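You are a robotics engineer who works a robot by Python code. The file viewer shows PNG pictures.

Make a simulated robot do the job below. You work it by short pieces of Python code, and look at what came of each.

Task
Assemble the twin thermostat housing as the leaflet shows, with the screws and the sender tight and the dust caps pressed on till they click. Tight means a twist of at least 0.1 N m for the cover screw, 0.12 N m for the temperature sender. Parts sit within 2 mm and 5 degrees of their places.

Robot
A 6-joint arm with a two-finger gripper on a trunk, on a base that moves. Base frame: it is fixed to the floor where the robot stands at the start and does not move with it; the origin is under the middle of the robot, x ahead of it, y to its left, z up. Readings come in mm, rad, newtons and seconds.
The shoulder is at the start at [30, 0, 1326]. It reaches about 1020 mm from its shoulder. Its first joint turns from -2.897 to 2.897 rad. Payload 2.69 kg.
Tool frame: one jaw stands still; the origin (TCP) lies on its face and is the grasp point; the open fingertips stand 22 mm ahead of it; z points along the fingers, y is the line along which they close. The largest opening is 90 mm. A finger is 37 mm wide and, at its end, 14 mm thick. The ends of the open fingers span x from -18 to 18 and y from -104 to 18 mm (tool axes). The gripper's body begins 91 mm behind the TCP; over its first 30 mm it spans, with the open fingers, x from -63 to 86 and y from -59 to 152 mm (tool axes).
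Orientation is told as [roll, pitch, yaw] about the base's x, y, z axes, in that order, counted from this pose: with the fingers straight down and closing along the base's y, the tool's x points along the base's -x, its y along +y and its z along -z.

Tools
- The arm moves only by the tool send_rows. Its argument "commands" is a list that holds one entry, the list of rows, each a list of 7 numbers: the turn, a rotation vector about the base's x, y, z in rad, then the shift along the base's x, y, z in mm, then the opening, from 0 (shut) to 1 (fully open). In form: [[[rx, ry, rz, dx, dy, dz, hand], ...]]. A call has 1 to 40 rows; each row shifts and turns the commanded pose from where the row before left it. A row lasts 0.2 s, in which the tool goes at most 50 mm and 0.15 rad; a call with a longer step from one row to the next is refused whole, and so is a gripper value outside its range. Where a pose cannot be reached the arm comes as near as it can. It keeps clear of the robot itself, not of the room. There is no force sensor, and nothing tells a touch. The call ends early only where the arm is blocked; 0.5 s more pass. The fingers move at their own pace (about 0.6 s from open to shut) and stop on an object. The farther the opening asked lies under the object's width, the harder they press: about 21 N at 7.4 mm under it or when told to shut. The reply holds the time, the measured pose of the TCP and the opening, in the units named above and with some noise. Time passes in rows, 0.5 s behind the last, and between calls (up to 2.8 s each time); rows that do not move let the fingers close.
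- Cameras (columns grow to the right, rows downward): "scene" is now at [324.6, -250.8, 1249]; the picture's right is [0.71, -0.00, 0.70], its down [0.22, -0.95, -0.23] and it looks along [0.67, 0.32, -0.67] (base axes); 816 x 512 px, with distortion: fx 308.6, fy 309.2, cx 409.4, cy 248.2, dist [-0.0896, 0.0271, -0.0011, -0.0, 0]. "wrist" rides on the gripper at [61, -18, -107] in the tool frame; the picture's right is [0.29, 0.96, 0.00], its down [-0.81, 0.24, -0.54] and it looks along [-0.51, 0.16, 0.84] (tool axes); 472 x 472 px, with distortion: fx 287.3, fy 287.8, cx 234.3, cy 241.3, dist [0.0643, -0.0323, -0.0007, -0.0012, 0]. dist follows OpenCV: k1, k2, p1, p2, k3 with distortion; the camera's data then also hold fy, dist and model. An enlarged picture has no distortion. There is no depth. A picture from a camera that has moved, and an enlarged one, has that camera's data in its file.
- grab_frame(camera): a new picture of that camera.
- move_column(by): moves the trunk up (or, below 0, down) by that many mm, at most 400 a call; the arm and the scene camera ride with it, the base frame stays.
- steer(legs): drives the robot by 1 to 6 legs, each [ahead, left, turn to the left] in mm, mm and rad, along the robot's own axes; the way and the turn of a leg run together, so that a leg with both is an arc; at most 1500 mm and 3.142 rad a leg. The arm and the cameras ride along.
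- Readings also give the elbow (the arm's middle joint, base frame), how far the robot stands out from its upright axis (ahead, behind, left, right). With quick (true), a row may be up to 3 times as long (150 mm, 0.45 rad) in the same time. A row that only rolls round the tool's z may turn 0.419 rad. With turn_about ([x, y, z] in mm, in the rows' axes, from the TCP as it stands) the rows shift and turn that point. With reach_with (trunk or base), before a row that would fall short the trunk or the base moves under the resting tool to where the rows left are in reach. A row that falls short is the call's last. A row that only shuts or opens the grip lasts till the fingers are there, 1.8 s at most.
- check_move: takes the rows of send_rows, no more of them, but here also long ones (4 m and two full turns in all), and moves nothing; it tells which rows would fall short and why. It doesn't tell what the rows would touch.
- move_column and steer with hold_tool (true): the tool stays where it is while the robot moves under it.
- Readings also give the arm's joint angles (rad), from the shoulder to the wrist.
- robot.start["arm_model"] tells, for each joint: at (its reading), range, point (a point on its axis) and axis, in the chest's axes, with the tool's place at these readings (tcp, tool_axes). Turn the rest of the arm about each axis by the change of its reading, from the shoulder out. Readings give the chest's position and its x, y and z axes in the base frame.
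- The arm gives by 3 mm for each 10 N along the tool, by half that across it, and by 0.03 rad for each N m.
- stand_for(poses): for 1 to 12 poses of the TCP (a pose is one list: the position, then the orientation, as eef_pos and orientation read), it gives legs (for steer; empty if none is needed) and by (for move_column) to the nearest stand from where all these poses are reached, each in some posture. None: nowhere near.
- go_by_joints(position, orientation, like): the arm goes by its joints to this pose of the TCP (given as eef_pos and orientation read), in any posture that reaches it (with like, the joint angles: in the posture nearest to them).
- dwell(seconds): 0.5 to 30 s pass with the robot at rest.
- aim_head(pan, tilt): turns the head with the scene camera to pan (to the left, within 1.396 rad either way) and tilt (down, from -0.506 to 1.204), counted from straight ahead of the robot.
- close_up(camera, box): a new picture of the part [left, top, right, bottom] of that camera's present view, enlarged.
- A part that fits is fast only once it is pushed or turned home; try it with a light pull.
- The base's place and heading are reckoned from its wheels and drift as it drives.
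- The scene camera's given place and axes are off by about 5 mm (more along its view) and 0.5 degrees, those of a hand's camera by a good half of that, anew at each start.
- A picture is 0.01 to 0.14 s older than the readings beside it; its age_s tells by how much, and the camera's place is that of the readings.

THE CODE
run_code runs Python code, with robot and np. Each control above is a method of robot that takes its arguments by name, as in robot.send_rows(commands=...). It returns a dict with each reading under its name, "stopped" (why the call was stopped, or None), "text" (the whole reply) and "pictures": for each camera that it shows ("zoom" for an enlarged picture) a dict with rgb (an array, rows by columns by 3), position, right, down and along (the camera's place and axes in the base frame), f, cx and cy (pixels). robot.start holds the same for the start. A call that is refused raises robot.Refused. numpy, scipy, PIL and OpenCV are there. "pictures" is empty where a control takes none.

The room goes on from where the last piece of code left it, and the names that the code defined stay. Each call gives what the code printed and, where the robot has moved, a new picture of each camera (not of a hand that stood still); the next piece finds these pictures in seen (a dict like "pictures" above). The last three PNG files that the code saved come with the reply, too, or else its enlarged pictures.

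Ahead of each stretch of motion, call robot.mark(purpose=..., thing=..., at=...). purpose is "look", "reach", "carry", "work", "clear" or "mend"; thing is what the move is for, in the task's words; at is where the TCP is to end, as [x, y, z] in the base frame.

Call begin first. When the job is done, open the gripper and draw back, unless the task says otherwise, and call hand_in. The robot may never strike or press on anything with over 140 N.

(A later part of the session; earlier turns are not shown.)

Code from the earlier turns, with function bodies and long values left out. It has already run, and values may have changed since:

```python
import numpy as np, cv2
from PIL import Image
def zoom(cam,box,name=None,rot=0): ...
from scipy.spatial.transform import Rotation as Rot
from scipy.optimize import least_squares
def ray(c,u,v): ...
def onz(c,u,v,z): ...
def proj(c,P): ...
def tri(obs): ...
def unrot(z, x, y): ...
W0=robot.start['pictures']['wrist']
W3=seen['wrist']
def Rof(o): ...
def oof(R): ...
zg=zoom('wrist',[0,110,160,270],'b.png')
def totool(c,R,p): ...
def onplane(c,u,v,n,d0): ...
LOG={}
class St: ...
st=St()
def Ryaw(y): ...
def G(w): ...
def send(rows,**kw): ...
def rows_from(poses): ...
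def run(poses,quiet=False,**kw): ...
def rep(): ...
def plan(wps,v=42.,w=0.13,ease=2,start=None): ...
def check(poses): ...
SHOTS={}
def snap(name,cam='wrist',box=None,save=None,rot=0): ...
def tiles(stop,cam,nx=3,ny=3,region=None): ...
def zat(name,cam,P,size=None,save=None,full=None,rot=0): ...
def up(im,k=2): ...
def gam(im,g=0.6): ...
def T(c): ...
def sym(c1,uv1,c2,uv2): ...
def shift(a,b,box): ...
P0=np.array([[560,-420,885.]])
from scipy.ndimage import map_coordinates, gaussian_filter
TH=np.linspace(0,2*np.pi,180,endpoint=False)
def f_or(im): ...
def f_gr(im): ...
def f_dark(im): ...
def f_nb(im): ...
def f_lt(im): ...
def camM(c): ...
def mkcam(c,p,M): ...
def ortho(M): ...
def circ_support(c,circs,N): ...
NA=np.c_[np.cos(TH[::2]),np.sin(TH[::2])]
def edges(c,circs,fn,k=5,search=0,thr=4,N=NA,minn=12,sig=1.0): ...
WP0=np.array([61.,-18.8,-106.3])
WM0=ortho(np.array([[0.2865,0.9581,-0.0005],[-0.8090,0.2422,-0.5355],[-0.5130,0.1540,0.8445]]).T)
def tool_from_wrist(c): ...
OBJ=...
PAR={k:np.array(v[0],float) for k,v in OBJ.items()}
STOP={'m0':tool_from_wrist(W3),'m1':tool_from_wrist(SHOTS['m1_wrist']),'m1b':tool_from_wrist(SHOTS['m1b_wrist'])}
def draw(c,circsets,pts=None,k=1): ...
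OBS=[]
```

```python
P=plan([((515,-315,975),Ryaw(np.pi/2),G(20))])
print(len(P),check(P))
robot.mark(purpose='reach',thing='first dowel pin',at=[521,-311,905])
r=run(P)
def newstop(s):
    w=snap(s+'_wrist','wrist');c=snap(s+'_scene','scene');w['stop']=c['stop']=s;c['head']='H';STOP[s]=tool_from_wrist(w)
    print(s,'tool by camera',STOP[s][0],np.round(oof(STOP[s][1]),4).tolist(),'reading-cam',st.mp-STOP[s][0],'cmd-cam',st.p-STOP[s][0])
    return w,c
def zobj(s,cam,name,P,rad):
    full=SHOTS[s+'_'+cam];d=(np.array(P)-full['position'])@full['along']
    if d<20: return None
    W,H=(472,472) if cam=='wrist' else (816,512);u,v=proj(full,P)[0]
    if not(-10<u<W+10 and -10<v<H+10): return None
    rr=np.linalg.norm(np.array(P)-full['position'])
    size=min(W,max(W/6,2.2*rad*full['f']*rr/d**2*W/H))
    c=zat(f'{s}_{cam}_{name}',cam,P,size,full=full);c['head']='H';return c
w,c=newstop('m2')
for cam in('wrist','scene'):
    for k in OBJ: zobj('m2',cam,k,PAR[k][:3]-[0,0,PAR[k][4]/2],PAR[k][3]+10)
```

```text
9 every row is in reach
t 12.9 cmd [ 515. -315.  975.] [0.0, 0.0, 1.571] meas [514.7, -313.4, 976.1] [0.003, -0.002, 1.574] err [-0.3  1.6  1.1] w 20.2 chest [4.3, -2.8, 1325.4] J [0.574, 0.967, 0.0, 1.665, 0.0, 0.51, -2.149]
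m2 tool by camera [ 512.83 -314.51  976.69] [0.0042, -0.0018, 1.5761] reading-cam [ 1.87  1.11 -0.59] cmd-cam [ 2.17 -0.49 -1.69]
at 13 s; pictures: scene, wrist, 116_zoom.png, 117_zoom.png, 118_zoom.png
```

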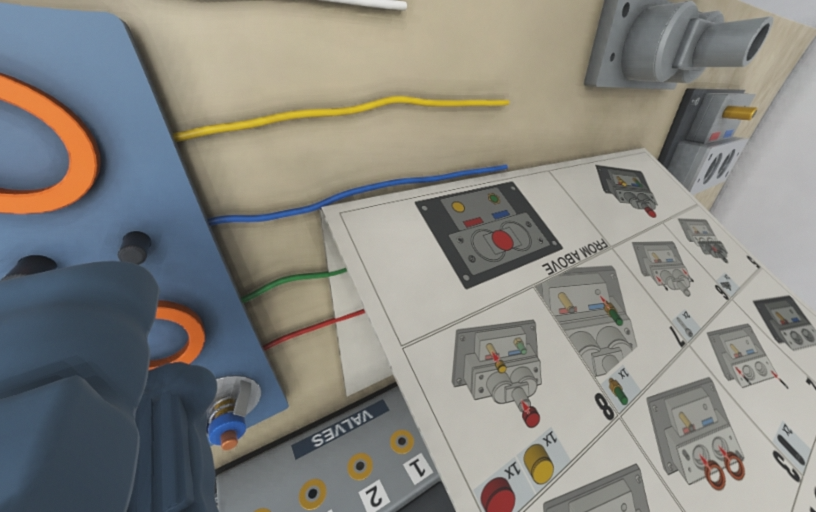

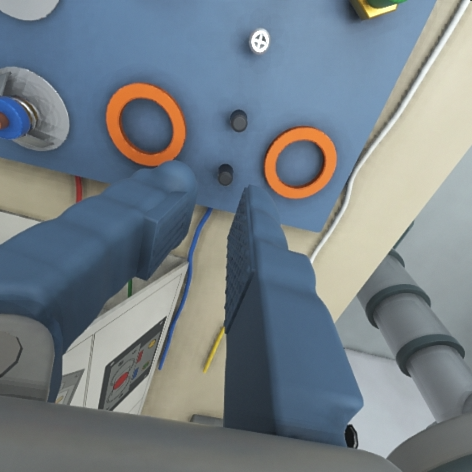

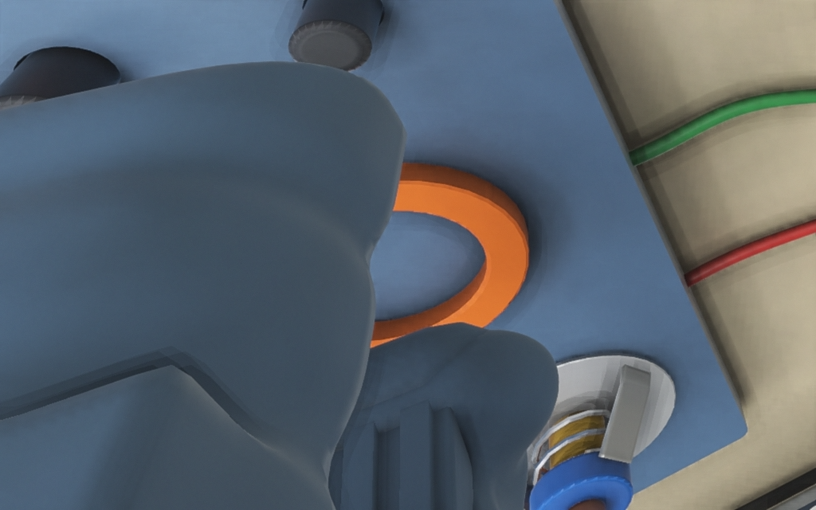

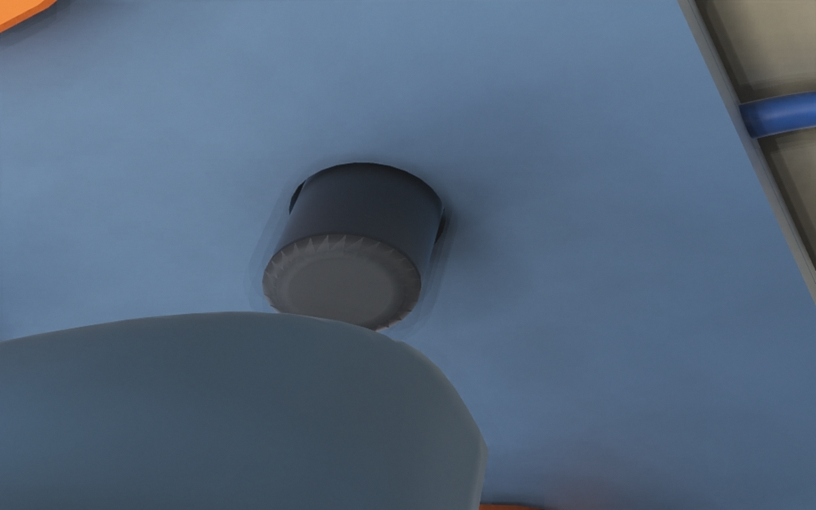

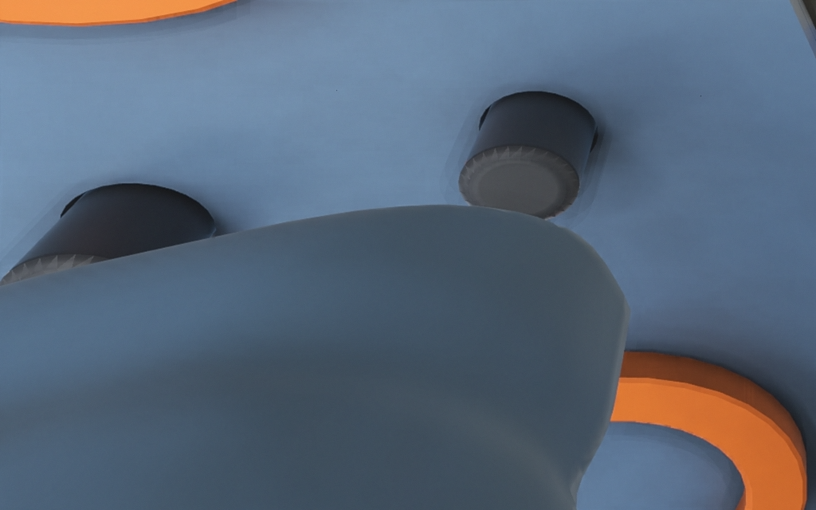

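```python
from scipy.sparse import lil_matrix
READ={'m0':(np.array([267.2,-394.3,1143.2]),Rof([0.001,0.003,0])),'m1':(SHOTS['m1_wrist']['tp'],SHOTS['m1_wrist']['tR']),'m1b':(SHOTS['m1b_wrist']['tp'],SHOTS['m1b_wrist']['tR']),'m2':(st.mp.copy(),st.mR.copy())}
CAL={'wrist':np.zeros(6),'H':np.zeros(6),'S4':np.zeros(6),'S4b':np.zeros(6),'S3':np.zeros(6)}  # correction in tool frame
DS={s:np.zeros(6) for s in STOP}
def rv(v): return Rot.from_rotvec(v).as_matrix()
HEAD0={}
def mount0(c):
    key='wrist' if c['cam']=='wrist' else c['head']
    if key=='wrist': return key,WP0,WM0
    if key not in HEAD0:
        p,R=STOP[c['stop']];HEAD0[key]=(R.T@(np.array(c['position'])-p),R.T@ortho(camM(c)))
    return (key,)+HEAD0[key]
def toolpose(s,ds=None):
    d=(ds or DS)[s];p,R=STOP[s];return p+d[:3],rv(d[3:]/200)@R
def cam_tool(c,cal=None):
    key,mp,mM=mount0(c);d=(cal or CAL)[key];return mkcam(c,mp+d[:3],rv(d[3:]/200)@mM)
def cam_w(c,cal=None,ds=None):
    t=cam_tool(c,cal);p,R=toolpose(c['stop'],ds);return mkcam(c,p+R@t['position'],R@camM(t))
def BA(obs,free_cal,free_stops,free_obj,sp=(0.7,0.4),extra=None,verbose=True,calprior=(4,1.5)):
    keys=[('c',k) for k in free_cal]+[('s',k) for k in free_stops]+[('o',k) for k in free_obj]
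    D={'c':CAL,'s':DS,'o':PAR};idx={};x0=[];n=0
    for t,k in keys: idx[t,k]=slice(n,n+len(D[t][k]));n+=len(D[t][k]);x0.append(D[t][k])
    x0=np.concatenate(x0)
    def un(x):
        E={t:dict(D[t]) for t in D}
        for (t,k),s in idx.items(): E[t][k]=x[s]
        return E
    def res1(o,E):
        c=cam_w(SHOTS[o[0]],E['c'],E['s']);h,_=circ_support(c,OBJ[o[1]][1](E['o'][o[1]]),o[3]);return (h-(o[2]*o[3]).sum(1))
    def pri(x,E):
        r=[]
        for k in free_cal: r+=list(E['c'][k][:3]/calprior[0])+list(E['c'][k][3:]/calprior[1])
        for k in free_stops: r+=list(E['s'][k][:3]/sp[0])+list(E['s'][k][3:]/sp[1])
        for k in free_obj: r+=list((E['o'][k]-np.array(OBJ[k][0]))/10)
        if extra: r+=list(extra(E))
        return np.array(r)
    x=x0.copy()
    for it in range(14):
        E=un(x);A=np.zeros((n,n));b=np.zeros(n);sc=[20,10,5,3,2,1.5,1][min(it,6)]
        for o in obs:
            r0=res1(o,E);c=SHOTS[o[0]];ks=[('c',mount0(c)[0]),('s',c['stop']),('o',o[1])]
            ii=np.concatenate([np.arange(n)[idx[k]] for k in ks if k in idx]+[np.zeros(0,int)]);J=np.zeros((len(r0),len(ii)))
            for j,i in enumerate(ii):
                x[i]+=1e-3;J[:,j]=(res1(o,E)-r0)/1e-3;x[i]-=1e-3
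            w=1/(1+(r0/sc)**2)**2/9.
            A[np.ix_(ii,ii)]+=J.T@(J*w[:,None]);b[ii]+=J.T@(w*r0)
        r0=pri(x,E);J=np.zeros((len(r0),n))
        for i in range(n): x[i]+=1e-3;J[:,i]=(pri(x,E)-r0)/1e-3;x[i]-=1e-3
        A+=J.T@J;b+=J.T@r0;dx=np.linalg.solve(A,b);x=x-dx
    E=un(x);sd=np.sqrt(np.diag(np.linalg.inv(A)))
    for t,k in keys:
        D[t][k]=E[t][k].copy()
        if verbose: print(t,k,D[t][k],'+-',sd[idx[t,k]])
    return [(o[0],o[1],len(o[2]),float(np.median(np.abs(res1(o,E))))) for o in obs]
def collect(names,objs,k=5,search=0,minn=30):
    out=[]
    for n in names:
        c=SHOTS[n]
        if 'dist' in c or 'stop' not in c: continue
        cw=cam_w(c)
        for o in objs:
            e=edges(cw,OBJ[o][1](PAR[o]),OBJ[o][2],k=k,search=int(c['f']*search),minn=minn)
            if e is not None: out.append((n,o,*e))
    return out
TR=list(OBJ)
OBS=collect(list(SHOTS),TR,k=8,search=0.025,minn=45)
rs=BA(OBS,list(CAL),list(STOP),TR,verbose=False)
OBS=collect(list(SHOTS),TR,k=5)
rs=BA(OBS,list(CAL),list(STOP),TR)
print([(a,b,c,round(d,1)) for a,b,c,d in rs])
for s in STOP: p,R=toolpose(s);print(s,'reading - BA',READ[s][0]-p,Rot.from_matrix(READ[s][1]@R.T).as_rotvec()*1000)
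```

```text
c wrist [ 6.3  -2.76 -4.12 -0.21 -0.2  -1.18] +- [1.35 1.33 1.72 0.46 0.49 0.64]
c H [ 1.51 -2.81  3.43 -0.43 -0.3  -0.03] +- [1.04 0.94 1.71 0.55 0.65 0.67]
c S4 [-0.95 -3.27  1.89  0.14  0.11 -0.05] +- [1.12 1.13 1.91 0.57 0.62 0.67]
c S4b [ 1.16 -2.51  3.56 -0.03  0.04  0.09] +- [1.25 1.15 1.79 0.93 0.84 0.73]
c S3 [-1.53 -2.54  2.86  0.4   0.32 -0.07] +- [1.32 1.96 2.12 1.1  0.74 0.71]
s m0 [-0.23  0.03 -0.18  0.09  0.15  0.02] +- [0.64 0.62 0.63 0.33 0.33 0.26]
s m1 [-0.04 -0.09  0.43  0.05 -0.02  0.23] +- [0.43 0.44 0.42 0.32 0.33 0.25]
s m1b [ 0.04  0.09  0.23 -0.11 -0.1   0.08] +- [0.42 0.44 0.41 0.33 0.32 0.25]
s m2 [ 0.46  0.03 -0.72  0.11  0.05 -0.26] +- [0.59 0.6  0.49 0.37 0.36 0.28]
o ringA [ 473.91 -335.7   894.24   23.93    5.89] +- [0.97 0.97 2.09 0.15 0.44]
o ringB [ 575.98 -328.79  893.7    23.98    5.97] +- [1.39 1.08 2.1  0.16 0.31]
o red [ 583.1  -425.04  903.05   19.05   15.18] +- [1.5  1.44 2.08 0.12 0.23]
o yel [ 654.27 -438.73  902.78   10.98   15.29] +- [1.87 1.61 2.14 0.1  0.25]
o d1 [ 520.36 -314.95  902.11    5.07   14.98] +- [1.13 0.95 2.06 0.06 0.32]
o d2 [ 521.87 -350.24  902.12    5.12   14.81] +- [1.17 1.07 2.06 0.05 0.26]
[('m1_wrist_00', 'red', 44, 0.1), ('m1_wrist_01', 'red', 44, 0.1), ('m1_wrist_01', 'yel', 44, 0.1), ('m1_wrist_11', 'ringA', 67, 0.1), ('m1_wrist_11', 'ringB', 32, 0.2), ('m1_wrist_11', 'd1', 90, 0.2), ('m1_wrist_11', 'd2', 90, 0.2), ('m1_scene_02', 'ringA', 70, 0.2), ('m1_scene_02', 'd1', 90, 0.1), ('m1_scene_02', 'd2', 90, 0.3), ('m1_scene_12', 'ringB', 88, 0.1), ('m1_fing', 'ringA', 67, 0.2), ('m1_fing', 'ringB', 39, 0.2), ('m1_fing', 'd1', 90, 0.2), ('m1_fing', 'd2', 90, 0.1), ('m1_f1', 'ringA', 33, 0.1), ('m1_f1', 'ringB', 39, 0.2), ('m1_f1', 'd1', 90, 0.2), ('m1_f1', 'd2', 90, 0.3), ('m1_f2', 'ringA',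 36, 0.1), ('m1_f2', 'd1', 55, 0.3), ('m1_f3', 'ringA', 67, 0.2), ('m1_f3', 'ringB', 41, 0.2), ('m1_f3', 'red', 84, 0.2), ('m1_f3', 'yel', 52, 0.2), ('m1_f3', 'd1', 90, 0.2), ('m1_f3', 'd2', 90, 0.1), ('m1b_f', 'ringB', 31, 0.1), ('m1b_f', 'red', 90, 0.1), ('m1b_f', 'yel', 90, 0.3), ('m1b_scene_00', 'ringA', 54, 0.5), ('m1b_scene_01', 'ringA', 38, 0.2), ('m1b_scene_01', 'ringB', 68, 0.1), ('m1b_scene_01', 'red', 58, 0.1), ('m1b_scene_01', 'd1', 71, 0.1), ('m1b_scene_01', 'd2', 87, 0.2), ('m1b_scene_02', 'red', 33, 0.1), ('m1b_scene_02', 'yel', 90, 0.1), ('m1b_scene_11', 'ringB', 46, 0.3), ('m1b_scene_12', 'yel', 77, 0.1), ('m1b_wrist_01', 'red', 60, 0.2), ('m1b_wrist_01', 'yel', 42, 0.1), ('m1b_wrist_11', 'd2', 90, 0.2), ('m1b_wrist_21', 'ringA', 67, 0.4), ('m1b_wrist_21', 'd1', 90, 0.3), ('m0S3_a', 'red', 90, 0.1), ('m0S3_b', 'red', 90, 0.1), ('m0S3_b', 'yel', 90, 0.1), ('m0W3_a', 'red', 61, 0.1), ('m0W3_a', 'd2', 37, 0.3), ('m0W3_b', 'ringB', 53, 0.1), ('m0W3_b', 'red', 90, 0.1), ('m0W3_b', 'yel', 90, 0.1), ('m0W3_b', 'd2', 90, 0.2), ('m0W3_c', 'ringA', 36, 0.1), ('m0W3_c', 'ringB', 53, 0.1), ('m0W3_c', 'red', 42, 0.1), ('m0W3_c', 'd1', 34, 1.0), ('m0W3_c', 'd2', 90, 0.2), ('m0S4_a', 'ringA', 89, 0.2), ('m0S4_a', 'ringB', 89, 0.1), ('m0S4_a', 'd1', 90, 0.2), ('m0S4_a', 'd2', 90, 0.2), ('m0S4_b', 'red', 90, 0.2), ('m0S4_b', 'yel', 45, 0.2), ('m0S4_c', 'ringB', 88, 0.1), ('m0S4_d', 'red', 90, 0.1), ('m0S4_d', 'yel', 90, 0.1), ('m2_wrist_ringA', 'ringA', 86, 0.3), ('m2_wrist_ringA', 'd2', 71, 0.3), ('m2_wrist_ringB', 'ringB', 87, 0.3), ('m2_wrist_d1', 'd1', 90, 0.3), ('m2_wrist_d1', 'd2', 34, 0.2), ('m2_wrist_d2', 'd2', 87, 0.4), ('m2_scene_ringA', 'd1', 42, 1.9), ('m2_scene_d2', 'd1', 37, 0.9)]
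m0 reading - BA [-0.85  0.97 -0.77] [ 0.2   1.29 -1.23]
m1 reading - BA [ 0.37  0.3  -0.1 ] [-0.56 -1.08 -0.59]
m1b reading - BA [0.34 0.09 0.1 ] [1.33 0.38 0.05]
m2 reading - BA [1.41 1.08 0.13] [-0.36 -1.46 -0.78]
at 13 s; pictures: none, as the robot has not moved
```

```python
for n in('m1_f1','m1_f2','m1_f3','m1_fing'): SHOTS[n]['stop']='m1'
a,b,c,s=[cam_tool(SHOTS[n]) for n in('m1_f1','m1_f2','m1_f3','m1b_f')]
print('mov pad front +x',tri([(a,503/2,293/2),(s,382,305)]),'back',tri([(a,305/2,520/2),(s,397,500)]))
print('mov pad back',sym(c,np.array([472,280])/2,c,np.array([447,470])/2))
print('fix pad back',sym(c,np.array([833,465])/2,c,np.array([746,665])/2))
print('fix pad tip',sym(b,np.array([378,120])/2,b,np.array([225,560])/2))
print('fix tip corner',tri([(b,415/2,90/2),(s,328,90)]))
snap('m2_tipS','scene',[60,240,240,420]);snap('m2_tipW','wrist',[130,145,290,305])
for n in('m2_tipS','m2_tipW'): SHOTS[n].update(stop='m2',head='H')
def drawpts(c,polys,k=2,g=0.5):
    im=up(gam(c['rgb'],g),k).copy()
    for P,col in polys:
        q=proj(c,np.array(P,float));cv2.polylines(im,[np.round(((q+.5)*k-.5)*16).astype(np.int32)],False,col,1,cv2.LINE_AA,4)
    return im
pad=[(13,0,-41),(13,0,22),(-13,0,22),(-13,0,-41)]
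ax=[(0,0,-10),(0,0,30)]
Image.fromarray(drawpts(cam_tool(SHOTS['m2_tipS']),[(pad,(0,255,0)),(ax,(255,0,0))],1)).save('a.png')
Image.fromarray(drawpts(cam_tool(SHOTS['m2_tipW']),[(pad,(0,255,0)),(ax,(255,0,0))],2)).save('b.png')
```

```text
mov pad front +x (array([ -0.31, -42.3 ,  21.94]), [9.84, 9.84]) back (array([ -2.08, -46.26, -12.87]), [10.5, 10.5])
mov pad back (array([ 13.4 , -38.3 , -20.49]), array([ 0.93,  0.14, -1.05, -0.16]))
fix pad back (array([ 14.79,   0.4 , -39.26]), array([-0.18, -0.08,  0.21,  0.09]))
fix pad tip (array([14.74,  0.46, 30.33]), array([-0.25, -0.08,  0.27,  0.09]))
fix tip corner (array([ 0.4 , -3.38, 48.04]), [12.95, 12.95])
at 13 s; pictures: a.png, b.png
```

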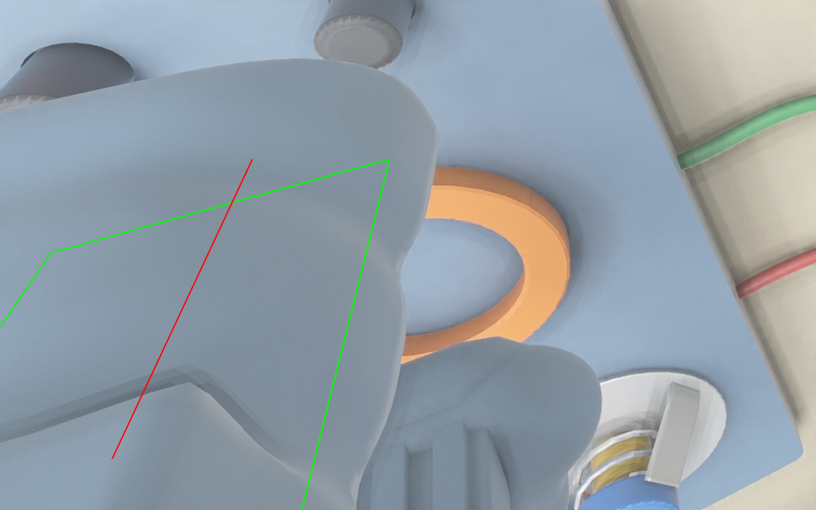

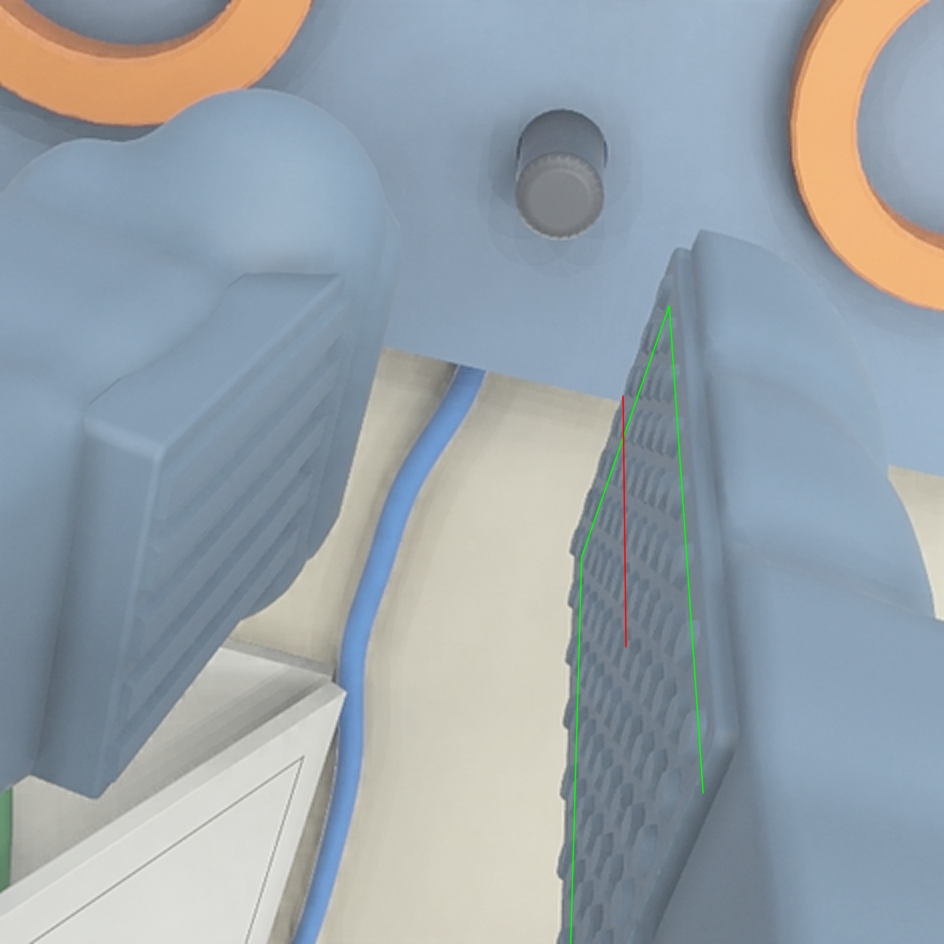

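```python
def sym2(near,far):
    def f(q):
        r=[]
        for c,uv in near: r+=list(proj(c,[q[3]+q[0],q[1],q[2]])[0]-np.array(uv))
        for c,uv in far: r+=list(proj(c,[q[3]-q[0],q[1],q[2]])[0]-np.array(uv))
        return r
    o=least_squares(f,[12,-10,-20.,0]);return 'half,y,z,x0',o.x,o.fun
print('mov back',sym2([(c,(472/2,280/2))],[(c,(447/2,470/2)),(s,(397,502))]))
print('mov front',sym2([(a,(503/2,293/2))],[(s,(382,305))]))
print('fix tip',sym2([(b,(415/2,90/2))],[(s,(328,90))]))
for n in('m1_f3','m1b_f'): print(cam_tool(SHOTS[n])['position'])
```

```text
mov back ('half,y,z,x0', array([ 14.4 , -38.32, -24.73,   1.44]), array([-3.16, -0.47, -6.22,  9.88, -7.04, -5.2 ]))
mov front ('half,y,z,x0', array([ 14.02, -34.15,   5.37,   1.62]), array([ 0., -0., -0.,  0.]))
fix tip ('half,y,z,x0', array([17.59,  0.77, 23.69,  1.75]), array([ 0., -0., -0.,  0.]))
[  67.3   -21.56 -110.42]
[-47.09  59.81 -80.33]
at 13 s; pictures: none, as the robot has not moved
```

```python
def extra(E):
    b=cam_tool(SHOTS['m1_f2'],E['c']);s=cam_tool(SHOTS['m1b_f'],E['c'])
    return np.r_[(proj(b,[17.6,1.2,22])[0]-[415/2,90/2])/3,(proj(s,[-17.6,1.2,22])[0]-[328,90])/3]
rs=BA(OBS,list(CAL),list(STOP),TR,extra=extra,calprior=(6,1.5))
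for s_ in STOP: p,R=toolpose(s_);print(s_,'reading - BA',READ[s_][0]-p,Rot.from_matrix(READ[s_][1]@R.T).as_rotvec()*1000)
a,b,c,s=[cam_tool(SHOTS[n]) for n in('m1_f1','m1_f2','m1_f3','m1b_f')]
print('fix tip',sym2([(b,(415/2,90/2))],[(s,(328,90))]))
def ballfit(near,far):
    def f(q):
        r=[]
        for sg,L in((1,near),(-1,far)):
            for c,uv in L:
                o,d=ray(c,*uv);v=np.array([sg*q[0],q[1],q[2]])-o;r.append(np.linalg.norm(v-d*(v@d))-q[3])
        return r
    o=least_squares(f,[11,-30,14,7.]);return o.x,o.fun
tw,ts=cam_tool(SHOTS['m2_tipW']),cam_tool(SHOTS['m2_tipS'])
print('w20',ballfit([(tw,np.array(p)/2) for p in[(190,108),(245,88),(300,103),(350,145),(383,205)]],[(ts,p) for p in[(555,348),(585,362),(601,395),(595,425)]]))
print('w30',ballfit([(a,np.array(p)/2) for p in[(300,88),(380,60),(450,75),(510,122),(552,200)]],[(s,p) for p in[(420,254),(443,265),(453,290),(445,318)]]))
```

```text
c wrist [ 4.03 -2.48 -4.93 -0.41  0.12 -1.56] +- [0.54 0.45 0.94 0.45 0.44 0.55]
c H [ 0.17 -2.75  2.6  -0.63 -0.09 -0.42] +- [0.63 0.54 0.91 0.55 0.62 0.6 ]
c S4 [-2.35 -3.    1.64  0.11  0.25 -0.31] +- [0.88 0.98 1.54 0.58 0.62 0.62]
c S4b [ 0.14 -2.63  2.81 -0.16  0.06 -0.31] +- [1.1  1.05 1.18 0.95 0.85 0.67]
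c S3 [-3.18 -2.32  2.7   0.2   0.38 -0.35] +- [1.05 1.97 1.92 1.15 0.76 0.66]
s m0 [-0.19  0.32 -0.21  0.15  0.21  0.14] +- [0.63 0.6  0.62 0.33 0.32 0.25]
s m1 [-0.29 -0.11  0.41  0.06  0.03  0.25] +- [0.4  0.42 0.42 0.32 0.33 0.24]
s m1b [-0.23  0.08  0.19 -0.09 -0.09  0.09] +- [0.4  0.42 0.41 0.33 0.32 0.25]
s m2 [ 0.93 -0.28 -0.67  0.09 -0.02 -0.26] +- [0.49 0.48 0.47 0.37 0.35 0.28]
o ringA [ 474.21 -334.44  896.12   23.8     5.82] +- [0.5  0.5  0.86 0.11 0.44]
o ringB [ 575.7  -327.36  895.48   23.85    5.89] +- [0.72 0.61 0.96 0.12 0.3 ]
o red [ 583.02 -423.1   904.7    18.95   15.08] +- [0.81 0.7  1.06 0.09 0.22]
o yel [ 653.82 -436.56  904.36   10.92   15.2 ] +- [1.11 0.85 1.22 0.09 0.24]
o d1 [ 520.37 -313.71  903.94    5.04   14.94] +- [0.57 0.54 0.86 0.06 0.32]
o d2 [ 521.93 -348.8   903.95    5.1    14.74] +- [0.58 0.53 0.86 0.04 0.26]
m0 reading - BA [-0.88  0.67 -0.73] [-0.08  1.   -1.84]
m1 reading - BA [ 0.62  0.33 -0.08] [-0.66 -1.31 -0.67]
m1b reading - BA [0.6  0.1  0.15] [1.26 0.31 0.02]
m2 reading - BA [0.94 1.38 0.08] [-0.28 -1.11 -0.8 ]
fix tip ('half,y,z,x0', array([17.44,  1.17, 22.36,  0.1 ]), array([0., 0., 0., 0.]))
w20 (array([ 15.4 , -32.35,   7.77,   8.45]), array([-0.23, -0.31, -0.79, -0.83,  0.19,  0.49,  0.71,  0.61,  0.16]))
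w30 (array([ 13.79, -41.03,   9.72,   9.06]), array([ 0.06,  0.23,  0.15, -0.03,  0.16, -0.22, -0.13, -0.09, -0.13]))
at 13 s; pictures: none, as the robot has not moved
```

```python
def yzline(c,uv,zs=(0,5,10,15,20)):
    o,d=ray(c,*uv);return [round(float(o[1]+d[1]*(z-o[2])/d[2]),1) for z in zs]
print('y at z=0,5,10,15,20')
for p in[(398,240),(385,330),(365,420),(340,510)]: print('w20 wrist',yzline(tw,np.array(p)/2))
for p in[(420,355),(495,338),(540,346)]: print('w20 scene',yzline(ts,p))
for p in[(570,260),(545,400),(520,540)]: print('w30 wrist',yzline(a,np.array(p)/2))
for p in[(295,281),(340,263),(388,249),(420,254)]: print('w30 scene',yzline(s,p))
zgc=cam_tool(dict(zg,cam='wrist'))
for p in[(78,180),(100,230),(115,420),(125,545)]: print('w90 wrist',yzline(zgc,np.array(p)/2,(-20,-15,-10,-5,0,5)))
print('mov front w30',sym2([(a,(503/2,293/2))],[(s,(382,305))]))
print('pad front w20',onplane(tw,342/2,275/2,[1,0,0],13.9),'back',onplane(tw,160/2,455/2,[1,0,0],13.9))
print('pad front w30',onplane(a,503/2,293/2,[1,0,0],13.9),'back',onplane(a,305/2,520/2,[1,0,0],13.9))
print('pad front w90',onplane(zgc,55/2,243/2,[1,0,0],13.9),'back',onplane(zgc,65/2,470/2,[1,0,0],13.9))
snap('m2_tip2','scene',[120,340,240,430]);SHOTS['m2_tip2'].update(stop='m2',head='H')
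im=SHOTS['m2_tip2']['rgb'].astype(float);Image.fromarray(np.clip((im-15)*4,0,255).astype(np.uint8)).save('a.png')
snap('m2_tip3','wrist',[135,150,215,230]);SHOTS['m2_tip3'].update(stop='m2',head='H')
im=SHOTS['m2_tip3']['rgb'].astype(float);Image.fromarray(up(np.clip((im-[40,60,80])*3,0,255).astype(np.uint8))).save('b.png')
```

```text
y at z=0,5,10,15,20
w20 wrist [-22.3, -22.3, -22.4, -22.4, -22.4]
w20 wrist [-21.6, -21.6, -21.6, -21.6, -21.7]
w20 wrist [-21.4, -21.4, -21.4, -21.4, -21.4]
w20 wrist [-21.5, -21.5, -21.5, -21.5, -21.6]
w20 scene [-10.2, -14.5, -18.8, -23.1, -27.5]
w20 scene [-11.5, -15.9, -20.3, -24.7, -29.1]
w20 scene [-14.8, -19.4, -24.0, -28.6, -33.2]
w30 wrist [-30.0, -30.4, -30.8, -31.1, -31.5]
w30 wrist [-29.7, -30.1, -30.4, -30.8, -31.2]
w30 wrist [-29.4, -29.8, -30.1, -30.5, -30.9]
w30 scene [-16.6, -21.3, -26.0, -30.7, -35.5]
w30 scene [-16.5, -21.2, -25.9, -30.6, -35.3]
w30 scene [-17.5, -22.2, -27.0, -31.8, -36.5]
w30 scene [-21.2, -26.2, -31.2, -36.2, -41.2]
w90 wrist [-78.3, -81.4, -84.5, -87.6, -90.7, -93.9]
w90 wrist [-77.4, -80.5, -83.5, -86.6, -89.7, -92.8]
w90 wrist [-77.5, -80.5, -83.6, -86.7, -89.8, -92.9]
w90 wrist [-77.5, -80.6, -83.7, -86.8, -89.8, -92.9]
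mov front w30 ('half,y,z,x0', array([ 13.88, -33.61,   4.17,  -0.13]), array([ 0.,  0., -0.,  0.]))
pad front w20 [ 13.9  -25.5    2.74] back [ 13.9  -31.81 -27.37]
pad front w30 [ 13.9  -33.58   3.84] back [ 13.9  -36.98 -26.31]
pad front w90 [ 13.9  -89.12  -5.28] back [ 13.9  -73.84 -30.09]
at 13 s; pictures: a.png, b.png
```

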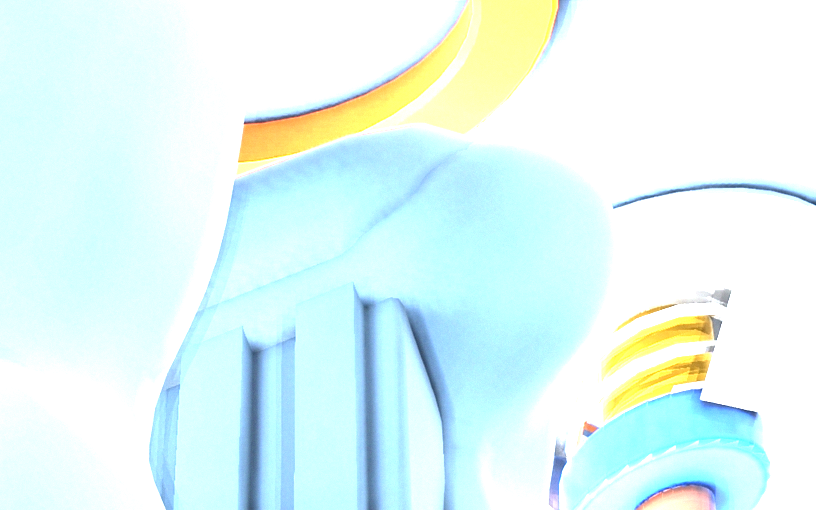

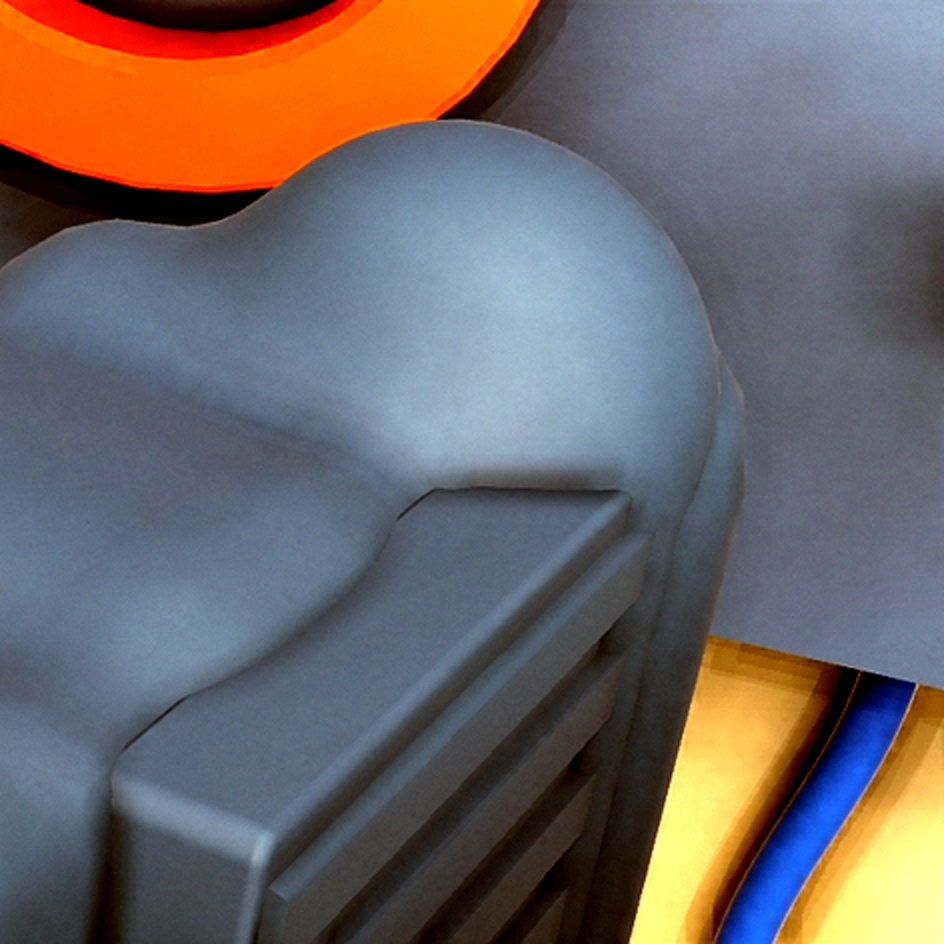

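```python
st.stop='m2'
def setoff(s=None):
    p,R=toolpose(s or st.stop);st.dp=st.p-p;st.dR=st.R@R.T
    print('true',p,np.round(oof(R),4).tolist(),'cmd-true',st.dp,Rot.from_matrix(st.dR).as_rotvec()*1000)
def C(p,R,g): return (np.array(p,float)+st.dp,st.dR@R,g)
def intool(P,s=None):
    p,R=toolpose(s or st.stop);return (np.array(P,float)-p)@R
setoff()
R90=Ryaw(np.pi/2)
robot.mark(purpose='reach',thing='first dowel pin',at=[514.7,-313.7,911.6])
r=run(plan([C((514.5,-313.7,932),R90,G(20))],v=25))
def look(s,objs,cams=('wrist','scene'),pad=8,rad=None):
    newstop(s);DS[s]=DS[st.stop].copy();READ[s]=(st.mp.copy(),st.mR.copy());st.stop=s;names=[]
    for cam in cams:
        for k in objs:
            cs=OBJ[k][1](PAR[k]);ctr=np.mean([c[:3] for c in cs],0)
            c=zobj(s,cam,k,ctr,max(c[3]+np.linalg.norm(np.array(c[:3])-ctr) for c in cs)+pad)
            if c is not None: names.append(f'{s}_{cam}_{k}')
    return names
def show(names,objs,fn='a.png',obs=(),k=1,extra_c=()):
    ims=[]
    for n in names:
        c=cam_w(SHOTS[n]);pts=[p for o in obs if o[0]==n for p in o[2][::2]]
        im=draw(c,[OBJ[o][1](PAR[o]) for o in objs if (np.array(OBJ[o][1](PAR[o])[0][:3])-c['position'])@c['along']>40]+list(extra_c),pts,k);ims.append(im)
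    H=max(i.shape[0] for i in ims)
    Image.fromarray(np.hstack([np.pad(i,((0,H-i.shape[0]),(0,0),(0,0))) for i in ims])).save(fn)
N=look('m3',['d1','d2','ringA','ringB'])
o3=collect(N,TR,k=10,minn=25);BA(o3,[],['m3'],[],verbose=False);o3=collect(N,TR,k=4,minn=25)
OBS+=o3
rs=BA(OBS,list(CAL),list(STOP),TR,extra=extra,calprior=(6,1.5),verbose=False);print([(a,b,c,round(d,1)) for a,b,c,d in rs[-len(o3):]])
setoff();print('d1 top in tool',intool(PAR['d1'][:3]),PAR['d1'],CAL['wrist'],DS['m3'])
show(['m3_wrist_d1','m3_scene_ringA'],TR,obs=o3)
```

```text
true [ 513.76 -314.78  976.02] [0.0041, -0.0023, 1.5748] cmd-true [ 1.24 -0.22 -1.02] [-2.28 -4.11 -4.01]
t 14.0 cmd [ 515.74 -313.92  930.98] [-0.004, 0.002, 1.567] meas [514.4, -313.2, 930.9] [-0.001, -0.005, 1.564] err [-1.34  0.72 -0.08] w 20.2 chest [4.4, -3.0, 1325.3] J [0.574, 1.056, 0.0, 1.63, 0.012, 0.454, -2.149]
m3 tool by camera [ 514.98 -312.87  933.25] [-0.0023, -0.0064, 1.5622] reading-cam [-0.58 -0.33 -2.35] cmd-cam [ 0.76 -1.05 -2.27]
[('m3_wrist_d1', 'd1', 90, 0.4), ('m3_wrist_d2', 'd2', 89, 0.3), ('m3_wrist_ringA', 'ringA', 87, 0.2), ('m3_wrist_ringA', 'd2', 38, 0.3), ('m3_wrist_ringB', 'ringB', 66, 0.2)]
true [ 514.75 -313.27  932.6 ] [-0.0018, -0.0064, 1.5629] cmd-true [ 0.99 -0.65 -1.62] [-8.66 -2.23  3.85]
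d1 top in tool [ 0.37 -5.6  28.12] [ 520.41 -313.5   904.49    5.03   14.95] [ 4.16 -2.48 -4.77 -0.43 -0.16 -1.68] [-0.22 -0.4  -0.65  0.    0.1   0.14]
Traceback (most recent call last):
  File "code32", line 33, in <module>
    show(['m3_wrist_d1','m3_scene_ringA'],TR,obs=o3)
    ~~~~^^^^^^^^^^^^^^^^^^^^^^^^^^^^^^^^^^^^^^^^^^^^
  File "code32", line 24, in show
    c=cam_w(SHOTS[n]);pts=[p for o in obs if o[0]==n for p in o[2][::2]]
            ~~~~~^^^
KeyError: 'm3_scene_ringA'
at 14 s; pictures: scene, wrist, 130_zoom.png, 131_zoom.png, 132_zoom.png
```

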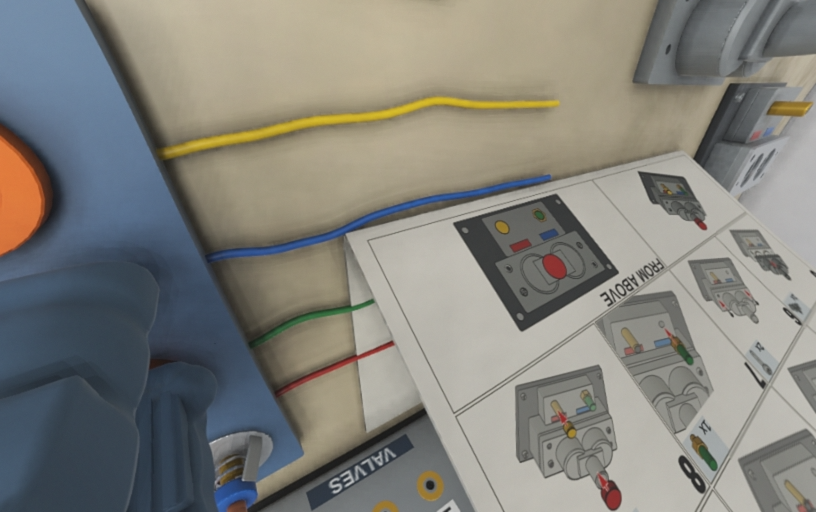

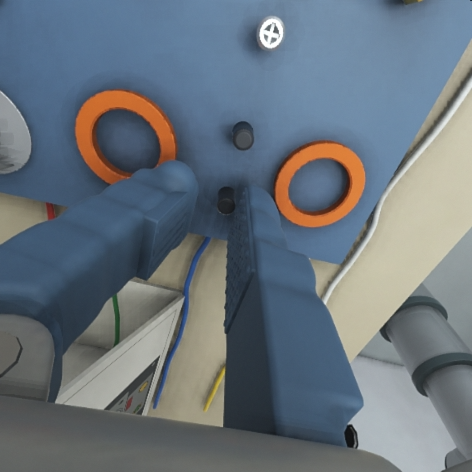

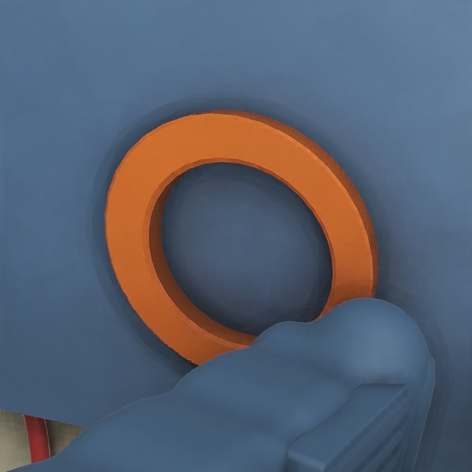

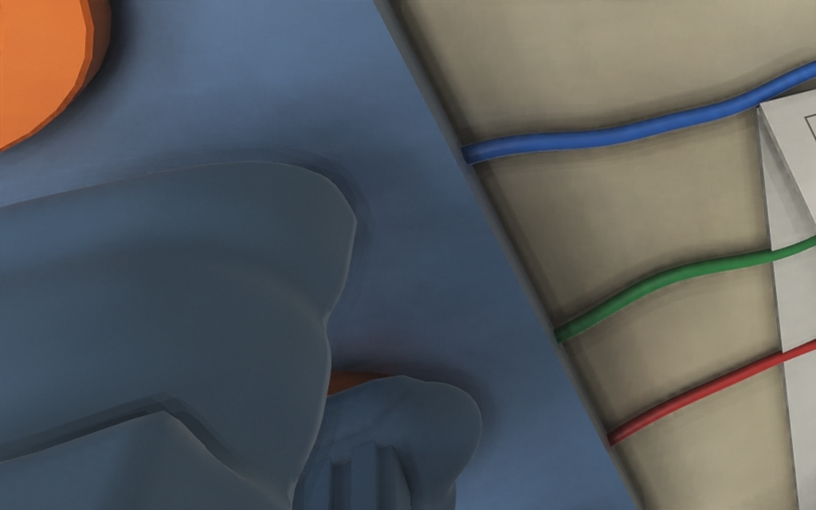

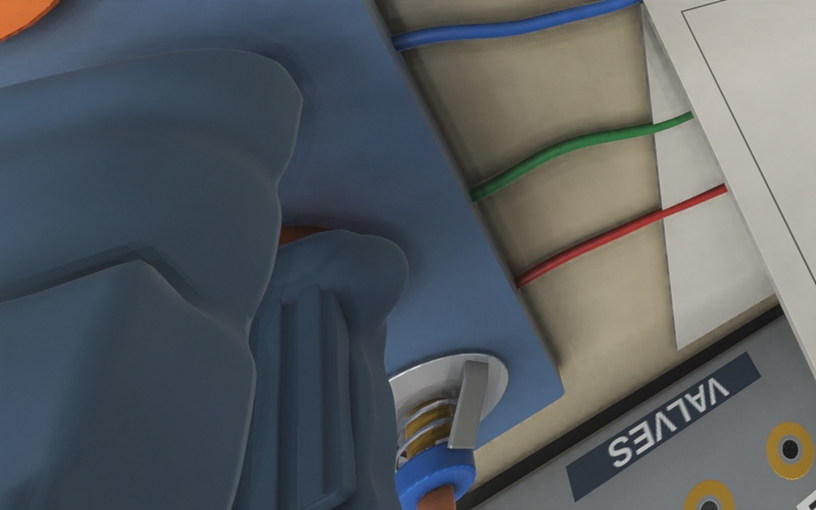

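```python
robot.mark(purpose='reach',thing='first dowel pin',at=[514.8,-313.5,911.7])
r=run(plan([(st.p+[0.0,-0.2,-20.8],st.R,G(20))],v=12))
def loc(s,objs,cams=('wrist',),k=10,add=True,showit=None,pad=8,refit=False):
    N=look(s,objs,cams,pad)
    o=collect(N,objs,k=k,minn=20);BA(o,[],[s],[],verbose=False);o=collect(N,objs,k=4,minn=20)
    rs=BA(o,[],[s],[],verbose=False)
    if add: OBS.extend(o)
    print([(a.split('_',1)[1],b,c,round(d,1)) for a,b,c,d in rs],'DS',DS[s]);setoff()
    if showit: show([f'{s}_wrist_{x}' for x in showit],objs,obs=o)
    return o
o=loc('m4',['d1','d2','ringA','ringB'],showit=['d1','d2'])
print('d1 top in tool',intool(PAR['d1'][:3]))
```

```text
t 15.1 cmd [ 515.74 -314.12  910.18] [-0.004, 0.002, 1.567] meas [515.0, -313.1, 915.2] [-0.002, 0.001, 1.564] err [-0.74  1.02  5.02] w 20.2 chest [2.7, -0.7, 1324.6] J [0.576, 1.096, 0.0, 1.606, 0.007, 0.435, -2.145]
m4 tool by camera [ 514.8  -313.64  915.8 ] [-0.0021, -0.0023, 1.5648] reading-cam [ 0.2   0.54 -0.6 ] cmd-cam [ 0.94 -0.47 -5.62]
[('wrist_d1', 'd1', 84, 0.9), ('wrist_d1', 'd2', 20, 0.6), ('wrist_d2', 'd2', 89, 0.3), ('wrist_ringA', 'd2', 40, 0.3), ('wrist_ringA', 'ringA', 88, 0.2), ('wrist_ringB', 'ringB', 59, 0.2)] DS [-0.16 -1.03 -0.25  0.02 -0.04 -0.11]
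true [ 514.64 -314.67  915.55] [-0.0024, -0.0024, 1.5642] cmd-true [ 1.1   0.56 -5.37] [-4.68 -1.74  2.55]
d1 top in tool [-1.18 -5.74 11.08]
at 15 s; pictures: scene, wrist, a.png
```

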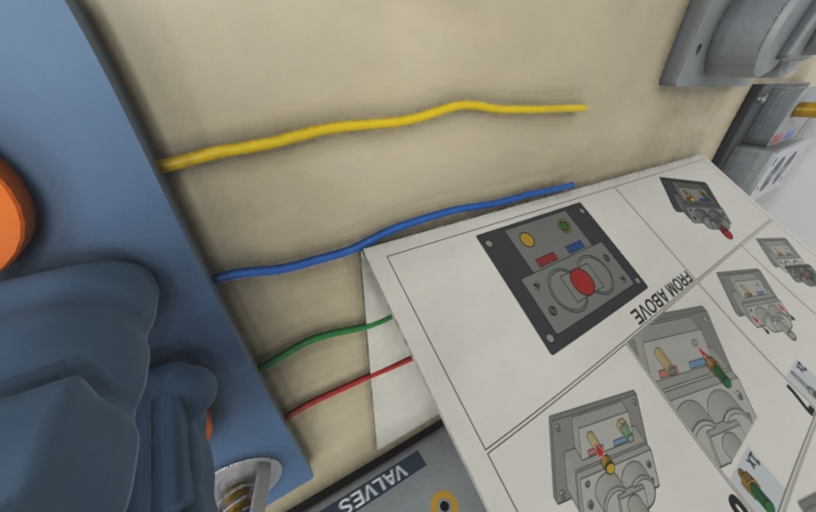

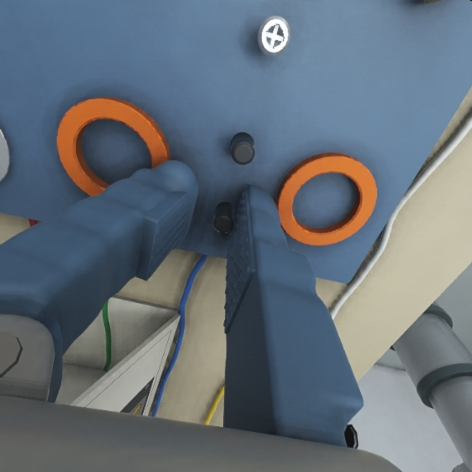

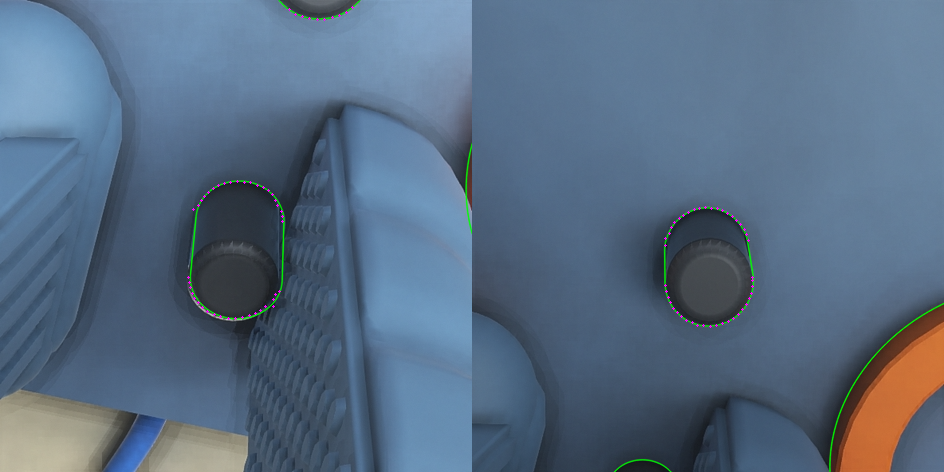

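```python
b,s=cam_tool(SHOTS['m1_f2']),cam_tool(SHOTS['m1b_f'])
for x in (17.5,14):
    print(x,[onplane(b,u/2,v/2,[1,0,0],x)[1:].round(1).tolist() for u,v in [(378,120),(415,90),(500,108),(600,170),(680,320),(715,470),(790,700),(944,750)]])
for p in[(0,78),(100,57),(200,41),(260,40),(310,62),(328,90)]: print('scene',p,yzline(s,p,(10,15,20,22,25,28)))
print('ringA centre in tool',intool(PAR['ringA'][:3]),'ringB',intool(PAR['ringB'][:3]))
c=snap('m4_tip','wrist',[225,160,325,260]);c.update(stop='m4')
Image.fromarray(up(gam(c['rgb'],0.7))).save('a.png')
c=snap('m4_tipS','scene',[0,150,260,330]);c.update(stop='m4',head='H')
Image.fromarray(gam(c['rgb'],0.6)).save('b.png')
```

```text
17.5 [[-1.0, 16.8], [1.2, 22.5], [6.0, 23.5], [11.0, 18.8], [13.2, 2.8], [12.8, -11.6], [13.3, -28.6], [19.3, -29.3]]
14 [[0.5, 26.2], [2.9, 32.3], [8.0, 33.4], [13.4, 28.4], [15.8, 11.1], [15.3, -4.3], [15.8, -22.6], [22.2, -23.3]]
scene (0, 78) [21.2, 19.1, 16.9, 16.1, 14.8, 13.5]
scene (100, 57) [21.2, 19.0, 16.9, 16.0, 14.8, 13.5]
scene (200, 41) [20.4, 18.2, 16.1, 15.2, 13.9, 12.6]
scene (260, 40) [18.7, 16.4, 14.1, 13.2, 11.9, 10.5]
scene (310, 62) [13.5, 11.0, 8.4, 7.4, 5.9, 4.4]
scene (328, 90) [8.2, 5.4, 2.6, 1.4, -0.3, -2.0]
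ringA centre in tool [19.85 40.22 18.84] ringB [ 12.12 -61.05  19.53]
at 15 s; pictures: a.png, b.png
```

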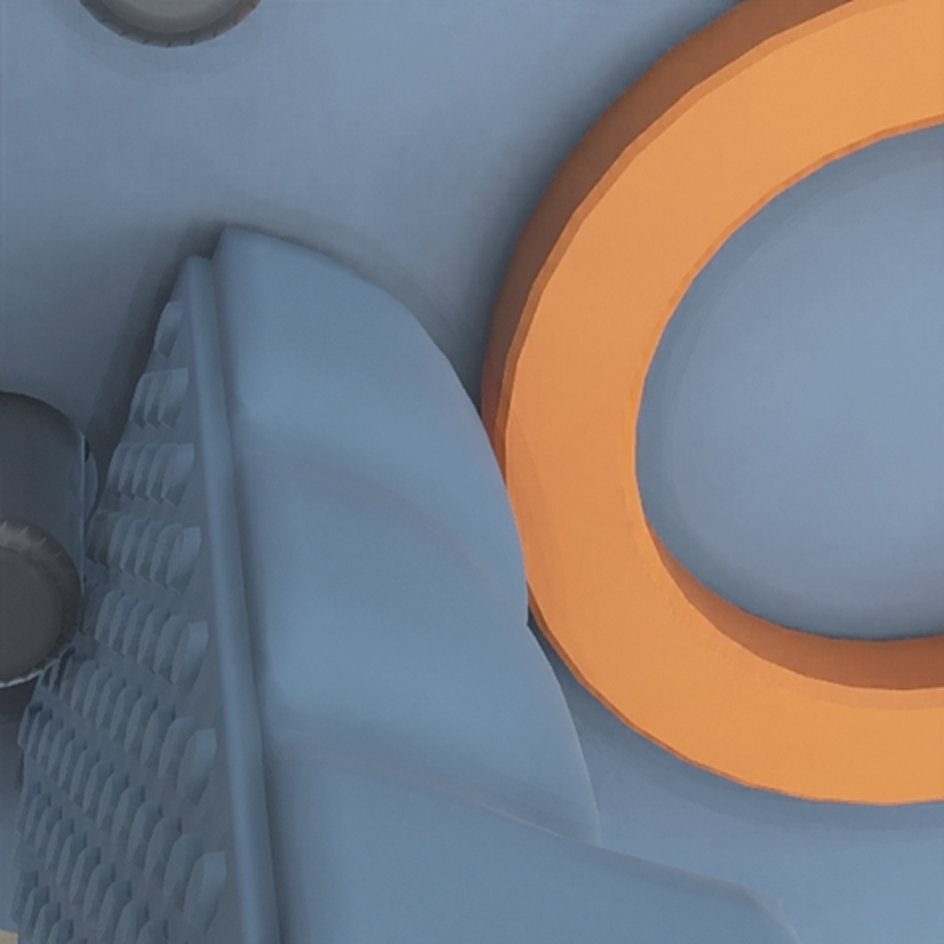

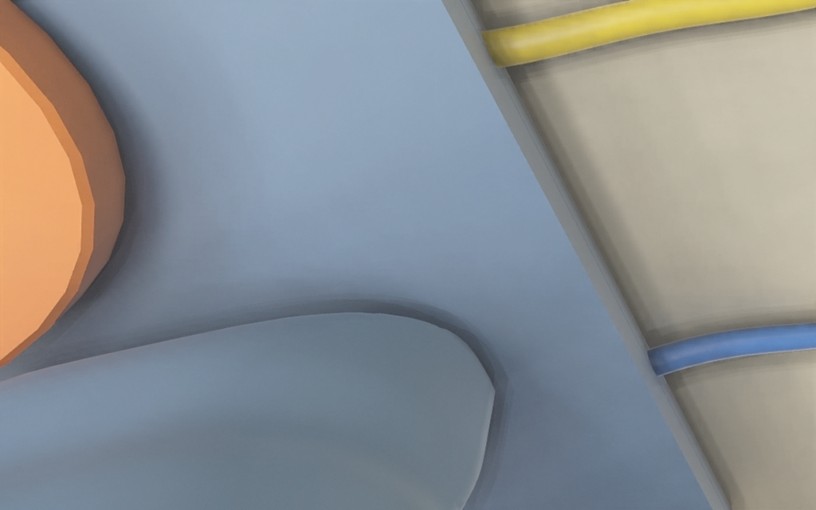

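```python
w4,s4=cam_tool(SHOTS['m4_tip']),cam_tool(SHOTS['m4_tipS'])
def capd(c,uv,q):
    o,d=ray(c,*uv);best=1e9
    xs=np.linspace(-q[0],q[0],41);V=np.c_[xs,0*xs+q[1],0*xs+q[2]]-o
    return np.linalg.norm(V-np.outer(V@d,d),axis=1).min()-q[3]
pw=[(228,226),(280,238),(340,265),(400,302),(445,360),(480,420)]
ps=[(20,374),(120,347),(240,322),(330,313),(400,317),(450,331),(480,362)]
o=least_squares(lambda q:[capd(w4,np.array(p)/2,q) for p in pw]+[capd(s4,p,q) for p in ps],[9,8,17,9.]);print(o.x,o.fun)
o=least_squares(lambda q:[capd(w4,np.array(p)/2,q) for p in pw[1:]]+[capd(s4,p,q) for p in ps[3:]],[9,8,17,9.]);print(o.x,o.fun)
print(sym2([(w4,(228/2,226/2))],[(s4,(495,390))]))
keep=dict(PAR);kd=DS['m4'].copy()
o4=[x for x in OBS if x[0].startswith('m4')]
DS['m4']=DS['m3'].copy()
BA([x for x in o4 if x[1] in('d2','ringB')],[],['m4'],[])
print(PAR['ringA'],PAR['d1'])
BA([x for x in o4 if x[1] in('ringA','d1')],[],[],['ringA','d1'],extra=lambda E:np.r_[(E['o']['ringA']-keep['ringA'])[2:]*20,(E['o']['d1']-keep['d1'])[2:]*20])
PAR.update(keep);DS['m4']=kd
```

```text
[ 7.76  4.75 15.85 12.19] [ 0.09 -0.33 -0.66 -0.39 -0.27  0.45 -0.22  0.18  0.1  -0.43  0.06  0.83  0.6 ]
[ 8.68  5.39 16.05 11.17] [-0.15 -0.66 -0.5  -0.36  0.48 -0.26  0.03  0.77  0.64]
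('half,y,z,x0', array([18.66,  1.07, 21.65, -0.61]), array([-0., -0.,  0.,  0.]))
s m4 [-0.14 -1.03 -0.23  0.04 -0.03 -0.08] +- [0.07 0.08 0.23 0.38 0.38 0.29]
[ 474.33 -334.21  896.57   23.78    5.91] [ 520.41 -313.5   904.49    5.03   14.95]
o ringA [ 474.38 -334.25  896.57   23.78    5.91] +- [0.1  0.09 0.05 0.04 0.05]
o d1 [ 520.53 -313.38  904.49    5.03   14.95] +- [0.07 0.08 0.05 0.04 0.05]
at 15 s; pictures: none, as the robot has not moved
```

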